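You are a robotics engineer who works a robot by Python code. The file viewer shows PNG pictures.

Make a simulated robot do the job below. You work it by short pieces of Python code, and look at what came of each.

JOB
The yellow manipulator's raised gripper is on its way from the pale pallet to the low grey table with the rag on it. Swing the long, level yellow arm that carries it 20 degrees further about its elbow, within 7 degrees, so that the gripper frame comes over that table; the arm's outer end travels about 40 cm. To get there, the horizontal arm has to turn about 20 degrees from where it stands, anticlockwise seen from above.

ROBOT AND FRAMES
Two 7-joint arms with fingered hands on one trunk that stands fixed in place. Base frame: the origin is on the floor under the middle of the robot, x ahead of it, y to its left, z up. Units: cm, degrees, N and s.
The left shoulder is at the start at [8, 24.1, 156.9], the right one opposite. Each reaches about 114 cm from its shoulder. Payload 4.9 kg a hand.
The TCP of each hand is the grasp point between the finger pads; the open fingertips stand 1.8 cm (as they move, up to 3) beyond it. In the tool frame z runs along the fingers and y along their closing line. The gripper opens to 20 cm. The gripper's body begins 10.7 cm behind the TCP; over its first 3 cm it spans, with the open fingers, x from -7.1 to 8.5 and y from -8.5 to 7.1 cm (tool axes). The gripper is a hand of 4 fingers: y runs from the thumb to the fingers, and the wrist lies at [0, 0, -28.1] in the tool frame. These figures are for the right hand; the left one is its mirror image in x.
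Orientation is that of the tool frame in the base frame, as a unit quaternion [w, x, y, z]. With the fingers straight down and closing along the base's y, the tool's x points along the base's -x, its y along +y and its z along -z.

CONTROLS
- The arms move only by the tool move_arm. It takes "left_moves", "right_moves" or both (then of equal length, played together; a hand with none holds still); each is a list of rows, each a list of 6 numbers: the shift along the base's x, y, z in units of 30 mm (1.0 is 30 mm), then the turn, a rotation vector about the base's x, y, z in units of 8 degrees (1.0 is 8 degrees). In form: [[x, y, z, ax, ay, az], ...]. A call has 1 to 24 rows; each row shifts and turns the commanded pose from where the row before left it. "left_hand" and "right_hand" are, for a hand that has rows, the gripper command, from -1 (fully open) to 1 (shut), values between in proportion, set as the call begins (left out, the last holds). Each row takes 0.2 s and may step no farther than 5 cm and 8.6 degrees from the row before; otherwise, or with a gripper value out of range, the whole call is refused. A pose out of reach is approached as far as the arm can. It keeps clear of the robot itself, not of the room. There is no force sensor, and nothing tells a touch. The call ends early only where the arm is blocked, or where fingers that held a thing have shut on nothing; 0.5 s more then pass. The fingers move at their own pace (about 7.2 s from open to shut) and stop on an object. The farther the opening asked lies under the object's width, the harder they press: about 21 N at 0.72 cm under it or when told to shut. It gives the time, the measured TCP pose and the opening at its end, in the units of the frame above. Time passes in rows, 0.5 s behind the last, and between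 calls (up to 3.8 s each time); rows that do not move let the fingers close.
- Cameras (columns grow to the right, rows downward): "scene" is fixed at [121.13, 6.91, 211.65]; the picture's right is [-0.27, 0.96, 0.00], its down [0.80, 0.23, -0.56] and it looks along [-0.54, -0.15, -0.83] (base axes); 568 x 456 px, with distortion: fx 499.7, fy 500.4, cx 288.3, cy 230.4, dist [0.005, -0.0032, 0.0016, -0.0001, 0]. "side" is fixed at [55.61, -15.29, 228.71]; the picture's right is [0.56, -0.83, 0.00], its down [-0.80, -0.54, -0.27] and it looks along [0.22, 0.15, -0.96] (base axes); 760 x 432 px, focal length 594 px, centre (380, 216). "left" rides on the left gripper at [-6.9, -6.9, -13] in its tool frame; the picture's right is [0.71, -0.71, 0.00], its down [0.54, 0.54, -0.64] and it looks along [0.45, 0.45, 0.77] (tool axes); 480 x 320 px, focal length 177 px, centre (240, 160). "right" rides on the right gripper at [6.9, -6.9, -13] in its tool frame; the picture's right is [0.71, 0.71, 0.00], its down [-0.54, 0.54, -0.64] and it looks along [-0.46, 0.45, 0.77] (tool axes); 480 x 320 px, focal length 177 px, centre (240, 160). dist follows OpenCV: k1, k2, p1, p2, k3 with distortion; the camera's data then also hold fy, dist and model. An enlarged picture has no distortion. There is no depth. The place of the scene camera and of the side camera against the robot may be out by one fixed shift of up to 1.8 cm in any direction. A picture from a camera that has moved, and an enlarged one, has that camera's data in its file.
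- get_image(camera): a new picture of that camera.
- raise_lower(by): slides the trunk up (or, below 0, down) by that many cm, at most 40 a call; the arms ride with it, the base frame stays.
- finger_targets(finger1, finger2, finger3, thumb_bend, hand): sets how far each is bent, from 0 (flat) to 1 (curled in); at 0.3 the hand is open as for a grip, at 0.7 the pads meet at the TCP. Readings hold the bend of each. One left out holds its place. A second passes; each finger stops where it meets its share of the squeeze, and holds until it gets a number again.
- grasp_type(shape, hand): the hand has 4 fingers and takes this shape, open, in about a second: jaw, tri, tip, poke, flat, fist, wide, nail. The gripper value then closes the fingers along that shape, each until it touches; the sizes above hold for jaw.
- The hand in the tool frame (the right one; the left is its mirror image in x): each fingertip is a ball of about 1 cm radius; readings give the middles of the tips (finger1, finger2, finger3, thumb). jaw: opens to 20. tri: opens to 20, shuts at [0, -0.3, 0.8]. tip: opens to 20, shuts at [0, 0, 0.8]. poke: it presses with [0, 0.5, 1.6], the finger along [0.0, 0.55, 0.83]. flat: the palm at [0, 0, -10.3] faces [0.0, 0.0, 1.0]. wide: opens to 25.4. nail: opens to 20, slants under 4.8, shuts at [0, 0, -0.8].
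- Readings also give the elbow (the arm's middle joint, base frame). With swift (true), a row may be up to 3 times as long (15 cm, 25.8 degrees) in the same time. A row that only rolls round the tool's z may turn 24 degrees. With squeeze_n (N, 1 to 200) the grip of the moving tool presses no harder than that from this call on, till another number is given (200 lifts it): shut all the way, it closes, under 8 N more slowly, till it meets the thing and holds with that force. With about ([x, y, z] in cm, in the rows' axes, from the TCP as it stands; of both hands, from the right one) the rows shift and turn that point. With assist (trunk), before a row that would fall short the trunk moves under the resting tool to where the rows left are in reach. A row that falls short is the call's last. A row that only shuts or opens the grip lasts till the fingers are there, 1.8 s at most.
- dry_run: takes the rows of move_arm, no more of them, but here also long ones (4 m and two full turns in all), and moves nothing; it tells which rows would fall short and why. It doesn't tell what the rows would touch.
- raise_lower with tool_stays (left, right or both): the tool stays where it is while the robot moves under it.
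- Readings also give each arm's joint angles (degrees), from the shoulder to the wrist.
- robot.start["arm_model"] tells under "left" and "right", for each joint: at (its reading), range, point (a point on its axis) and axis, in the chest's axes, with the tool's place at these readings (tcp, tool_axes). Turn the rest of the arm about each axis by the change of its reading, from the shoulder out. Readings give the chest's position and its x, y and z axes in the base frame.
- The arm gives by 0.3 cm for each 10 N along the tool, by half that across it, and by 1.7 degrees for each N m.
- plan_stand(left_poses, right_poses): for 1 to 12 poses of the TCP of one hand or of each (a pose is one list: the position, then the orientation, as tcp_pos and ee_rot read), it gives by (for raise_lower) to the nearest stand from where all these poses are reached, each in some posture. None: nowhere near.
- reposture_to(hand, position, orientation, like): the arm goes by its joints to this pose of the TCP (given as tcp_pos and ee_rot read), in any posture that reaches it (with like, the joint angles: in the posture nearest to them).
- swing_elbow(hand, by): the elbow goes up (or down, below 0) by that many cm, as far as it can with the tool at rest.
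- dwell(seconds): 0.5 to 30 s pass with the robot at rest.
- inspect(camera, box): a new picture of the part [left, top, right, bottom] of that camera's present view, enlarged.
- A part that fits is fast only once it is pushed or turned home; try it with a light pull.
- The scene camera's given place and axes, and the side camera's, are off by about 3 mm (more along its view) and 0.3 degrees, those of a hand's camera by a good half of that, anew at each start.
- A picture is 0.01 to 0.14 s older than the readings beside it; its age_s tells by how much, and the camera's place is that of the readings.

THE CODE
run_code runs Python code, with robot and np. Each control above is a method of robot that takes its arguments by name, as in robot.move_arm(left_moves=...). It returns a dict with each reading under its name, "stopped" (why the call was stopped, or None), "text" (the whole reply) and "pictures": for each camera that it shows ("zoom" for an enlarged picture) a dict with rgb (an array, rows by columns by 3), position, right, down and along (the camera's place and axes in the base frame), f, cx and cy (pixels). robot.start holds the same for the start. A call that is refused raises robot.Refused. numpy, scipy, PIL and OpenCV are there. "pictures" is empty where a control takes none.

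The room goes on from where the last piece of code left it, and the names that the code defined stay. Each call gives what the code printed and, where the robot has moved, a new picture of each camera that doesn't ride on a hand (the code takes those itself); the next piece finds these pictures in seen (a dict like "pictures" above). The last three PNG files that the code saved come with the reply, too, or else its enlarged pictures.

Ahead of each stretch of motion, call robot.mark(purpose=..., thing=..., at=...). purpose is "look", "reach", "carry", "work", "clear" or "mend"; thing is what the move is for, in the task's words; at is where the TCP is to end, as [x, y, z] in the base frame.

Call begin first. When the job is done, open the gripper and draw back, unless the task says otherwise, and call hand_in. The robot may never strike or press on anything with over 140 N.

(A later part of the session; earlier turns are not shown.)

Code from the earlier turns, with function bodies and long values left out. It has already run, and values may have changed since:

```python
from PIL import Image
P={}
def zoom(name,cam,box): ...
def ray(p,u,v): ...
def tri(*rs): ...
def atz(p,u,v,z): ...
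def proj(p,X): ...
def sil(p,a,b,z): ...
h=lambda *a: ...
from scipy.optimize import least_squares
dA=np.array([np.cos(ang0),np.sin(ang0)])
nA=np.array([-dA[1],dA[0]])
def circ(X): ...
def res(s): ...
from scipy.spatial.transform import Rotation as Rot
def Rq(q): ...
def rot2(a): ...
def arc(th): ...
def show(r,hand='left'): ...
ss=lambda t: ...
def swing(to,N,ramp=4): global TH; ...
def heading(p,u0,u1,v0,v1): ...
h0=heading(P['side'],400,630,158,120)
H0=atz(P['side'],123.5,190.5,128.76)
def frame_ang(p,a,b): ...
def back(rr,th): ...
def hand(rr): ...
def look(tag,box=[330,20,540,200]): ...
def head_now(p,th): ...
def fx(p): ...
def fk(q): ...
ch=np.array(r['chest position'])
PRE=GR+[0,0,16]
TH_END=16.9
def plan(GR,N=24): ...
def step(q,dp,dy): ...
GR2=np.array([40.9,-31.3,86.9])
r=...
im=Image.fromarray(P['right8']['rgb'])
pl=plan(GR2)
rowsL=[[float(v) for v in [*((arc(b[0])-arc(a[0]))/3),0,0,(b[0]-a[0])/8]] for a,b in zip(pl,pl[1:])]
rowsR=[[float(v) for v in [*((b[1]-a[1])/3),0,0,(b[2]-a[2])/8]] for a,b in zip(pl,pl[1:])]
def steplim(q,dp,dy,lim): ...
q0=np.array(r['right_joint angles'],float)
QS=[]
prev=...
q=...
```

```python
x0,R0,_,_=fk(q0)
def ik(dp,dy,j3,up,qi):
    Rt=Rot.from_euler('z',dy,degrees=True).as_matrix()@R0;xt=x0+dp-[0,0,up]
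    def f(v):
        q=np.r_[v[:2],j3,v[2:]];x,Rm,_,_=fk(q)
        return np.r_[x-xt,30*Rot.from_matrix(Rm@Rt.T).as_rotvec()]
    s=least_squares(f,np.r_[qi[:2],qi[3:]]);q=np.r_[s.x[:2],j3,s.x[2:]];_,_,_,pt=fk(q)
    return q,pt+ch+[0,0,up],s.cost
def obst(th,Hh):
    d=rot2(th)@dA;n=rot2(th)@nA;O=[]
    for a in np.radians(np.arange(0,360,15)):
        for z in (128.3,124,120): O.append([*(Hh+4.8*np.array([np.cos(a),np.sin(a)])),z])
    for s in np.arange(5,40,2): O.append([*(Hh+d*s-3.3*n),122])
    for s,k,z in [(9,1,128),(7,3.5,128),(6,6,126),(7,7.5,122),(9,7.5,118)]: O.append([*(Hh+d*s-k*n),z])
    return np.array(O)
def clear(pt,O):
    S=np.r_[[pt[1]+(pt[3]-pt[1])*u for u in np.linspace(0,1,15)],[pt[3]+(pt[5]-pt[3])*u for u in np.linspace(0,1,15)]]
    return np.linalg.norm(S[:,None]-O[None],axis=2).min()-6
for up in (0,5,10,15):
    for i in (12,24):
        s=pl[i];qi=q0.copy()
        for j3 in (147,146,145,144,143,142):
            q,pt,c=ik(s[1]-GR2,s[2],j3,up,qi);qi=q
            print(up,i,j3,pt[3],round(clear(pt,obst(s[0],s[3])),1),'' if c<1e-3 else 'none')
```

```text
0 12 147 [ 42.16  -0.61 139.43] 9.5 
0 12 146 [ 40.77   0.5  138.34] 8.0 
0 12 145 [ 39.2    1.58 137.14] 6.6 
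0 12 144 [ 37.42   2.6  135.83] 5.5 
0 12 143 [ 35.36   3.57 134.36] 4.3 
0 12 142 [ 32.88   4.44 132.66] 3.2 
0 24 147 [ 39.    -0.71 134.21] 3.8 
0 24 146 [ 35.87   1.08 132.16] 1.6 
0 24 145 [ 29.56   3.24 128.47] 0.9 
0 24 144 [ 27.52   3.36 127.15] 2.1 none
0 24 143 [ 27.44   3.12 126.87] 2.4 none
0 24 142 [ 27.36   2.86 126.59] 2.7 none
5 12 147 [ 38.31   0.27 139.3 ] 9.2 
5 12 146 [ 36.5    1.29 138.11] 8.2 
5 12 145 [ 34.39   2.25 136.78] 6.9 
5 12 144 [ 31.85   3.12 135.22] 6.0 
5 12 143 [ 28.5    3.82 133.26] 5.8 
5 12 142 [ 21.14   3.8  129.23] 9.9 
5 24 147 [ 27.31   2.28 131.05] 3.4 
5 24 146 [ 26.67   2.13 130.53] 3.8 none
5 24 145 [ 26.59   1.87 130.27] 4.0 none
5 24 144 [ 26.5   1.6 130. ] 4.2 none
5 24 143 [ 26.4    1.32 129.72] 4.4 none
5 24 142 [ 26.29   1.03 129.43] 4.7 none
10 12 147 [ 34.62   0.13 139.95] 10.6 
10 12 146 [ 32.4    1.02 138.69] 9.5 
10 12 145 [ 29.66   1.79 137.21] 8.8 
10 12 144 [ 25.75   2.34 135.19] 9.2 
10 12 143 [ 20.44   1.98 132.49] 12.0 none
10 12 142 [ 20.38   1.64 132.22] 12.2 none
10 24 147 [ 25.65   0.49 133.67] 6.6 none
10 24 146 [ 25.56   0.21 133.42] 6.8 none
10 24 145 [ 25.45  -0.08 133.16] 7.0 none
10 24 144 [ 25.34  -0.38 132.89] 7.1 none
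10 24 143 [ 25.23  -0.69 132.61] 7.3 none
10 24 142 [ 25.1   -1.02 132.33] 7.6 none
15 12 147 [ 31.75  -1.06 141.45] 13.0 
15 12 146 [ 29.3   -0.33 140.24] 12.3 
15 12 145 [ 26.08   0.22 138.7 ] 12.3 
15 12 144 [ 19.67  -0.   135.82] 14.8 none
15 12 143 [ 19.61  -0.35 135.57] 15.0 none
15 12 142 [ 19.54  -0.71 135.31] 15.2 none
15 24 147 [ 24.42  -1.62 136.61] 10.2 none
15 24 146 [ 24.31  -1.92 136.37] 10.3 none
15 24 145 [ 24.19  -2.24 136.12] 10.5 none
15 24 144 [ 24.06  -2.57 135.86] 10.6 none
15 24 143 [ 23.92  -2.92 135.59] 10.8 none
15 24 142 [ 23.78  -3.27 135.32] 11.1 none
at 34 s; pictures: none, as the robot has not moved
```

```python
def Rh(dy,tilt): 
    ax=np.r_[rot2(2.0)@[0,1],0]
    return Rot.from_euler('z',dy,degrees=True)*Rot.from_rotvec(ax*np.radians(tilt))
def ik2(dp,Rr,j3,up,qi):
    Rt=Rr.as_matrix()@R0;xt=x0+dp-[0,0,up]
    def f(v):
        q=np.r_[v[:2],j3,v[2:]];x,Rm,_,_=fk(q)
        return np.r_[x-xt,30*Rot.from_matrix(Rm@Rt.T).as_rotvec()]
    s=least_squares(f,np.r_[qi[:2],qi[3:]]);q=np.r_[s.x[:2],j3,s.x[2:]];_,_,_,pt=fk(q)
    return q,pt+ch+[0,0,up],s.cost
for tilt in (10,14,18):
    s=pl[24];qi=q0.copy()
    for j3 in (146,145,144,143,142,141):
        q,pt,c=ik2(s[1]-GR2,Rh(s[2],tilt),j3,0,qi);qi=q
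        print(tilt,j3,pt[3],pt[5],round(clear(pt,obst(s[0],s[3])),1),'' if c<1e-3 else 'none')
```

```text
10 146 [ 44.9   -5.3  139.29] [ 33.21 -36.81 114.98] 11.3 
10 145 [ 43.72  -4.1  138.22] [ 33.21 -36.81 114.98] 9.5 
10 144 [ 42.39  -2.91 137.07] [ 33.21 -36.82 114.98] 7.6 
10 143 [ 40.86  -1.76 135.81] [ 33.21 -36.82 114.98] 5.7 
10 142 [ 39.1   -0.64 134.41] [ 33.21 -36.82 114.98] 3.9 
10 141 [ 37.01   0.44 132.84] [ 33.21 -36.82 114.98] 2.3 
14 146 [ 46.3   -6.86 140.71] [ 35.11 -37.09 114.59] 13.8 
14 145 [ 45.37  -5.76 139.78] [ 35.11 -37.09 114.59] 12.1 
14 144 [ 44.33  -4.68 138.79] [ 35.11 -37.09 114.59] 10.4 
14 143 [ 43.18  -3.62 137.73] [ 35.11 -37.09 114.59] 8.7 
14 142 [ 41.9   -2.58 136.6 ] [ 35.11 -37.09 114.59] 6.9 
14 141 [ 40.46  -1.59 135.37] [ 35.11 -37.09 114.59] 5.2 
18 146 [ 47.26  -8.17 141.69] [ 36.98 -37.37 114.07] 15.1 
18 145 [ 46.49  -7.15 140.86] [ 36.98 -37.37 114.07] 14.1 
18 144 [ 45.64  -6.14 139.98] [ 36.98 -37.37 114.07] 12.6 
18 143 [ 44.71  -5.16 139.05] [ 36.98 -37.37 114.07] 11.0 
18 142 [ 43.69  -4.2  138.06] [ 36.98 -37.37 114.07] 9.4 
18 141 [ 42.57  -3.26 137.02] [ 36.98 -37.37 114.07] 7.8
at 34 s; pictures: none, as the robot has not moved
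```

```python
tl=[14*(s[1][0]-GR2[0])/(pl[-1][1][0]-GR2[0]) for s in pl]
RR=[Rh(s[2],t) for s,t in zip(pl,tl)]
PP=[s[1]+Rr.apply([0,0,0.6])-[0,0,0.6] for s,Rr in zip(pl,RR)]
rowsR=[[float(v) for v in [*((PP[i+1]-PP[i])/3),*(np.degrees((RR[i+1]*RR[i].inv()).as_rotvec())/8)]] for i in range(24)]
d=robot.dry_run(left_moves=rowsL,right_moves=rowsR)['text'];print(d)
if d.startswith('every row'):
    robot.mark(purpose="work",thing="the long, level yellow arm",at=[float(v) for v in arc(TH_END)])
    r=robot.move_arm(left_moves=rowsL,right_moves=rowsR);TH=TH_END
    show(r);show(r,'right');print(r['right_joint angles'],arc(TH),PP[-1])
    look('9',[230,10,520,220])
    print(head_now(P['side9'],TH)[0]-h0[0])
```

```text
every row is in reach
left fingertips at the last pose, as now bent (base frame): [[70.2, -1.5, 119.1], [64.3, 1.7, 119.1], [60.7, -5.2, 119.2], [66.6, -8.4, 119.1]]
right fingertips at the last pose, as now bent (base frame): [[26.6, -38.3, 86.9], [27.1, -33.0, 86.9], [31.1, -33.6, 86.0], [30.7, -38.9, 85.7]]
stopped None
clock 39.6
left_tcp_pos [65.3, -3.32, 119.65]
left_ee_rot [-0.002, -0.132, 0.991, 0.001]
left_finger_gap 8.95
left_bend [0.53, 0.53, 0.55, 0.52]
left_fingertips [[-5.29, 0.49, 0.67], [-0.57, 5.23, 0.75], [4.78, -0.52, 0.62], [0.06, -5.17, 0.65]]
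left_elbow [51.27, 35.6, 151.08]
chest position [0.81, -0.02, 156.82]
stopped None
clock 39.6
right_tcp_pos [29.06, -36.12, 87.18]
right_ee_rot [-0.097, -0.312, 0.944, 0.047]
right_finger_gap 5.69
right_bend [0.62, 0.6, 0.61, 0.59]
right_fingertips [[3.1, -0.35, 0.72], [-0.35, 3.61, 0.73], [-3.49, 0.53, 0.47], [0.05, -3.35, 0.6]]
right_elbow [42.21, -3.03, 136.9]
chest position [0.81, -0.02, 156.82]
[-35.7, 67.6, 142.6, 118.1, 126.9, 60.9, -47.0] [ 65.22  -3.42 119.6 ] [ 28.95 -36.18  86.88]
z_hS9 {'position': array([121.13,   6.91, 211.65]), 'right': array([-0.27,  0.96,  0.  ]), 'down': array([ 0.8 ,  0.23, -0.56]), 'along': array([-0.54, -0.15, -0.83]), 'f': 978.5, 'cx': 114.1, 'cy': 452.5, 'age_s': 0.026, 'rgb': (453, 568, 3)}
16.72960490174222
at 40 s; pictures: scene, side, right9.png, left9.png, z_hS9.png
```

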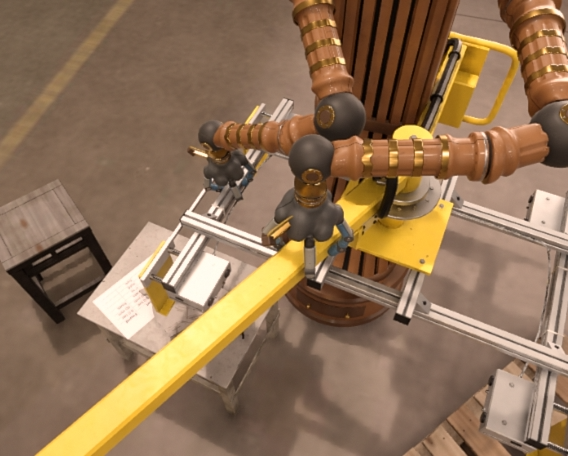

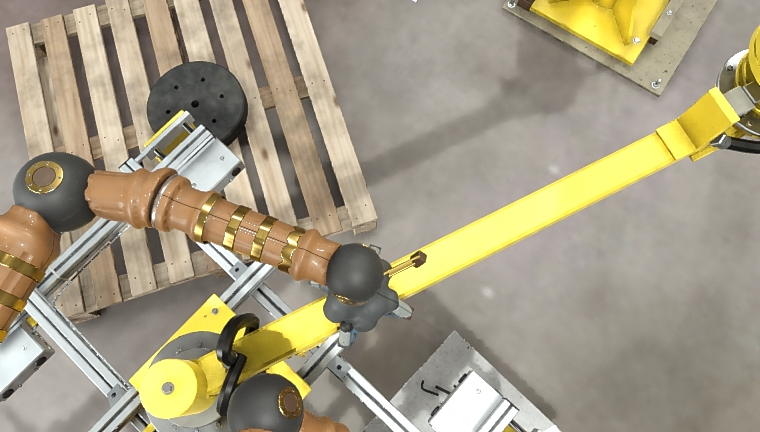

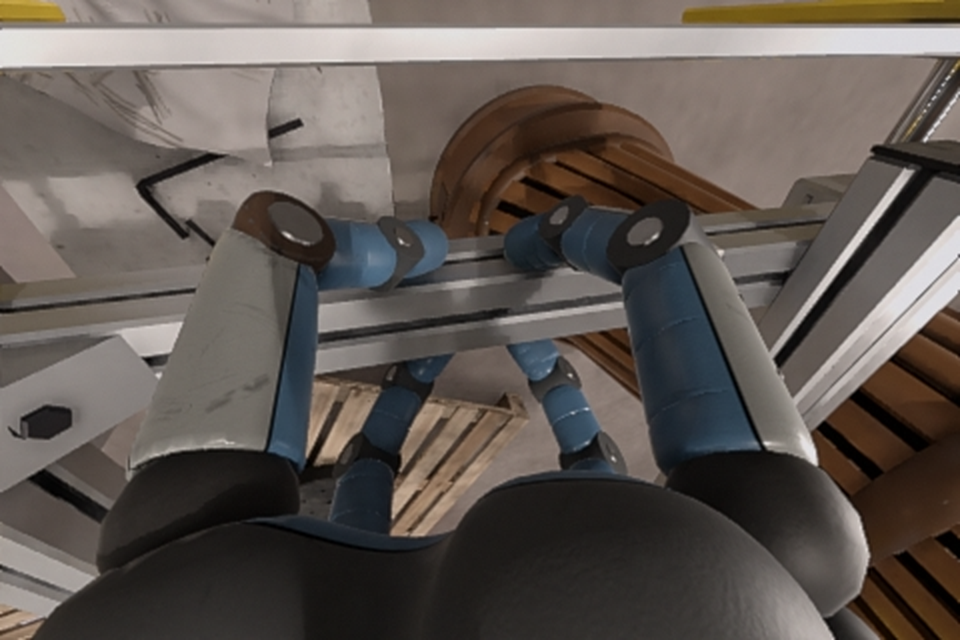

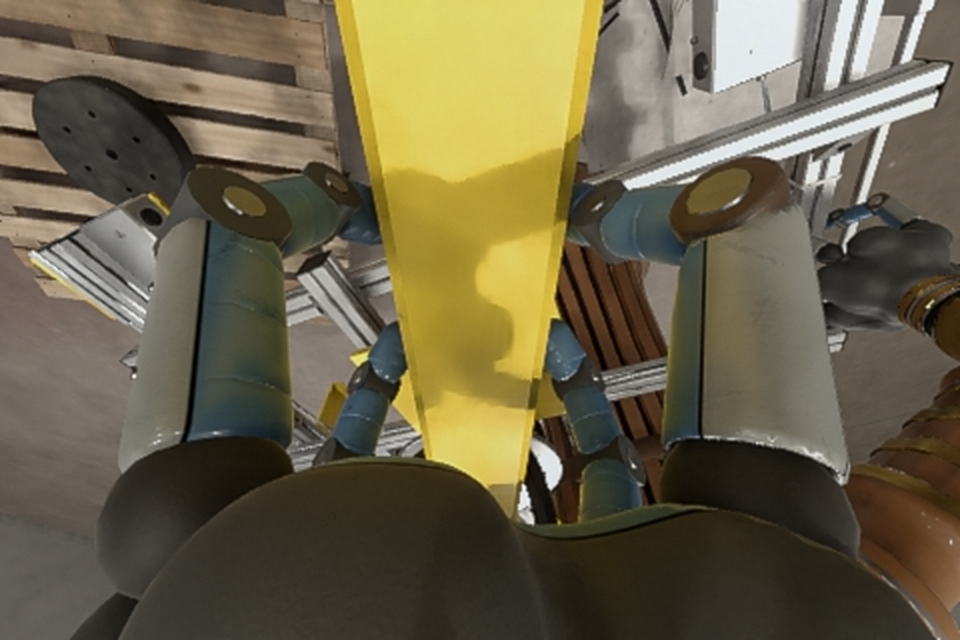

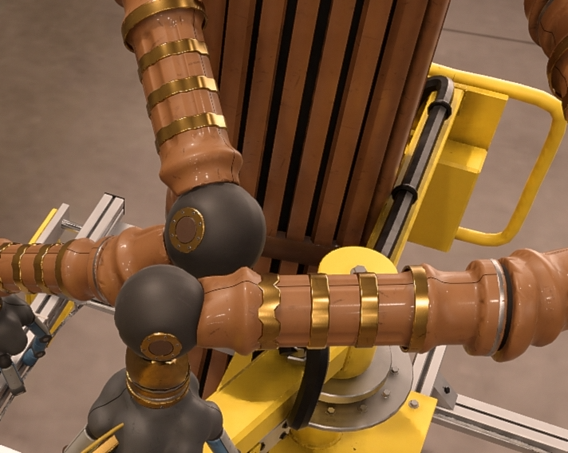

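```python
N=12
endL=arc(TH)+[0,0,20];dR=np.array([6,-10,26.])
pL=[np.array([0,0,20*ss(i/N)]) for i in range(N+1)]
pR=[np.array([dR[0]*ss(i/N),dR[1]*ss((i/N-0.3)/0.7),dR[2]*ss(i/N)]) for i in range(N+1)]
mk=lambda pp:[[float(v) for v in (b-a)/3]+[0,0,0] for a,b in zip(pp,pp[1:])]
d=robot.dry_run(left_moves=mk(pL),right_moves=mk(pR))['text'];print(d)
robot.mark(purpose="clear",thing="the long, level yellow arm",at=[float(v) for v in endL])
r=robot.move_arm(left_moves=[[0]*6],right_moves=[[0]*6],left_hand=-0.5,right_hand=-0.1)
print(r['left_finger_gap'],r['right_finger_gap'])
if d.startswith('every row') and r['left_finger_gap']>13 and r['right_finger_gap']>9:
    r=robot.move_arm(left_moves=mk(pL),right_moves=mk(pR),left_hand=-1,right_hand=-1)
    show(r);show(r,'right')
look('10',[230,10,520,220])
print(head_now(P['side10'],TH))
```

```text
every row is in reach
left fingertips at the last pose, as now bent (base frame): [[70.2, -1.5, 139.1], [64.3, 1.7, 139.1], [60.7, -5.2, 139.2], [66.6, -8.4, 139.1]]
right fingertips at the last pose, as now bent (base frame): [[32.4, -48.2, 112.8], [32.9, -43.0, 112.9], [37.1, -43.6, 112.0], [36.6, -48.9, 111.8]]
14.71 11.05
stopped None
clock 44.2
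left_tcp_pos [65.37, -3.45, 139.8]
left_ee_rot [-0.002, -0.133, 0.991, 0.001]
left_finger_gap 20.0
left_bend [0.3, 0.3, 0.3, 0.3]
left_fingertips [[-10.94, -0.01, 0.79], [0.04, 11.04, 0.91], [10.94, 0.05, 0.96], [0.08, -10.98, 0.84]]
left_elbow [50.96, 35.59, 162.21]
chest position [0.76, 0.04, 156.97]
stopped None
clock 44.2
right_tcp_pos [34.79, -46.18, 113.01]
right_ee_rot [-0.109, -0.312, 0.942, 0.057]
right_finger_gap 19.93
right_bend [0.3, 0.3, 0.3, 0.29]
right_fingertips [[11.02, -0.01, 0.74], [-0.06, 10.99, 0.86], [-11.08, 0.05, 0.8], [0.05, -10.96, 0.86]]
right_elbow [49.49, -8.06, 151.73]
chest position [0.76, 0.04, 156.97]
z_hS10 {'position': array([121.13,   6.91, 211.65]), 'right': array([-0.27,  0.96,  0.  ]), 'down': array([ 0.8 ,  0.23, -0.56]), 'along': array([-0.54, -0.15, -0.83]), 'f': 978.5, 'cx': 114.1, 'cy': 452.5, 'age_s': 0.045, 'rgb': (453, 568, 3)}
(np.float64(-29.47523261762776), array([104.19, -22.48]), np.float64(0.027390390439606966))
at 44 s; pictures: scene, side, right10.png, left10.png, z_hS10.png
```

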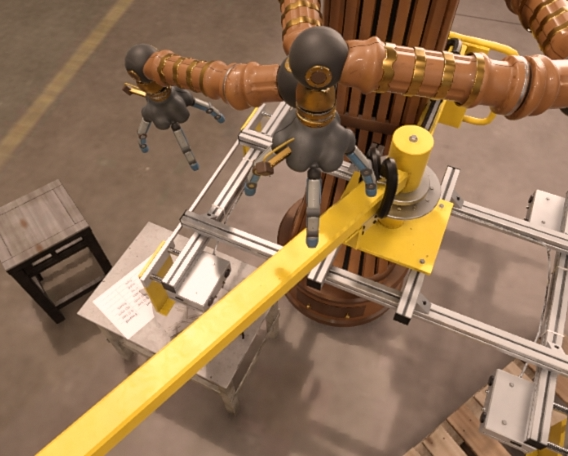

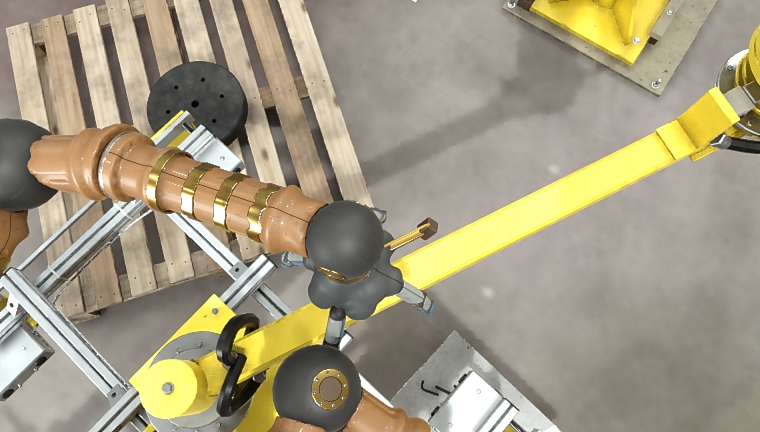

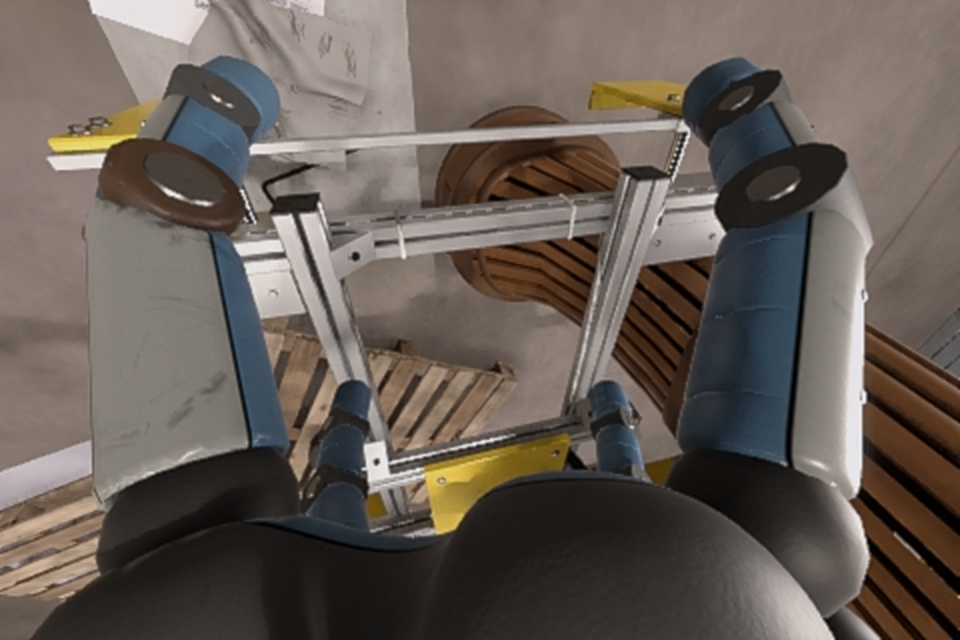

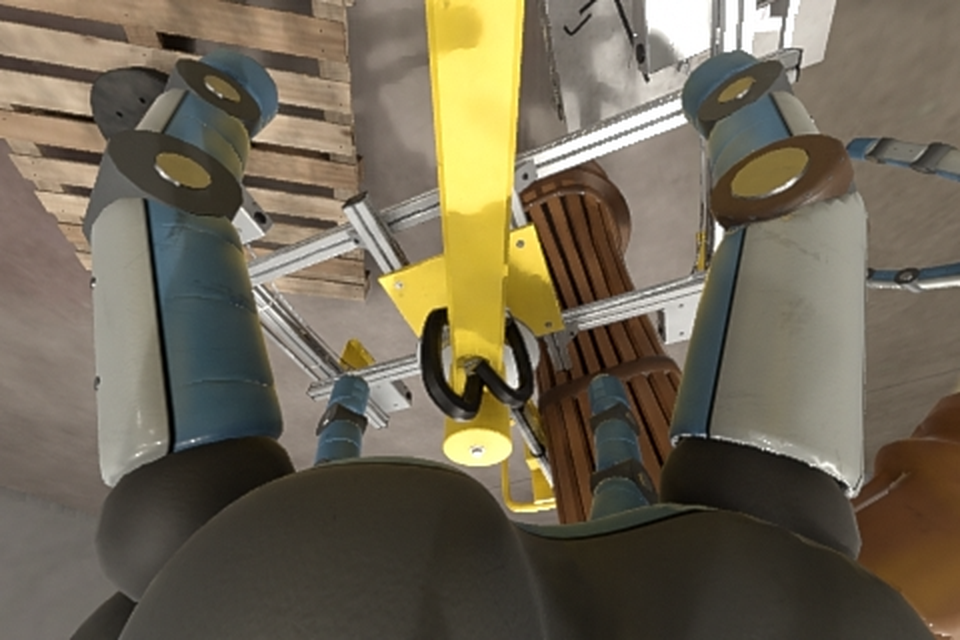

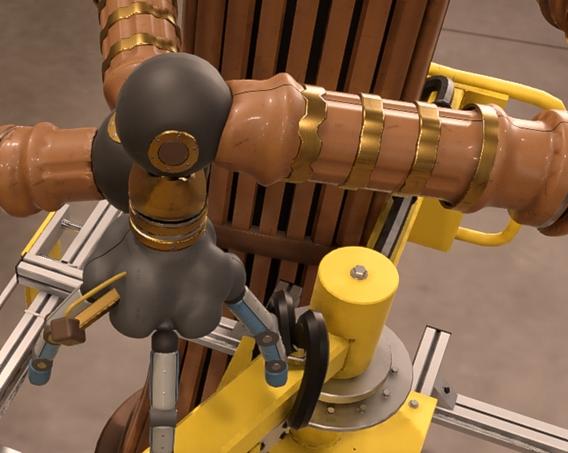

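```python
p=robot.get_image(camera='side')['pictures']['side']
th=head_now(p,TH)[0]-h0[0];Hf=atz(p,168,388.5,128.76)
A=atz(P['scene10'],422.5,261.5,97.93);A0=atz(P['scene'],533.5,367.5,97.93)
an=lambda v:np.degrees(np.arctan2(v[1],v[0]))
print('swing',th,'hub travel',np.linalg.norm(Hf-H0),'frame turn in room',an(A-Hf)-an(A0-H0),'on hub',an(A-Hf)-an(A0-H0)-th)
```

```text
swing 16.728811996278 hub travel 35.418460547787596 frame turn in room -1.8614504344101945 on hub -18.590262430688195
at 44 s; pictures: none, as the robot has not moved
```

Request:
hand_in()

```text
Handed in.
```

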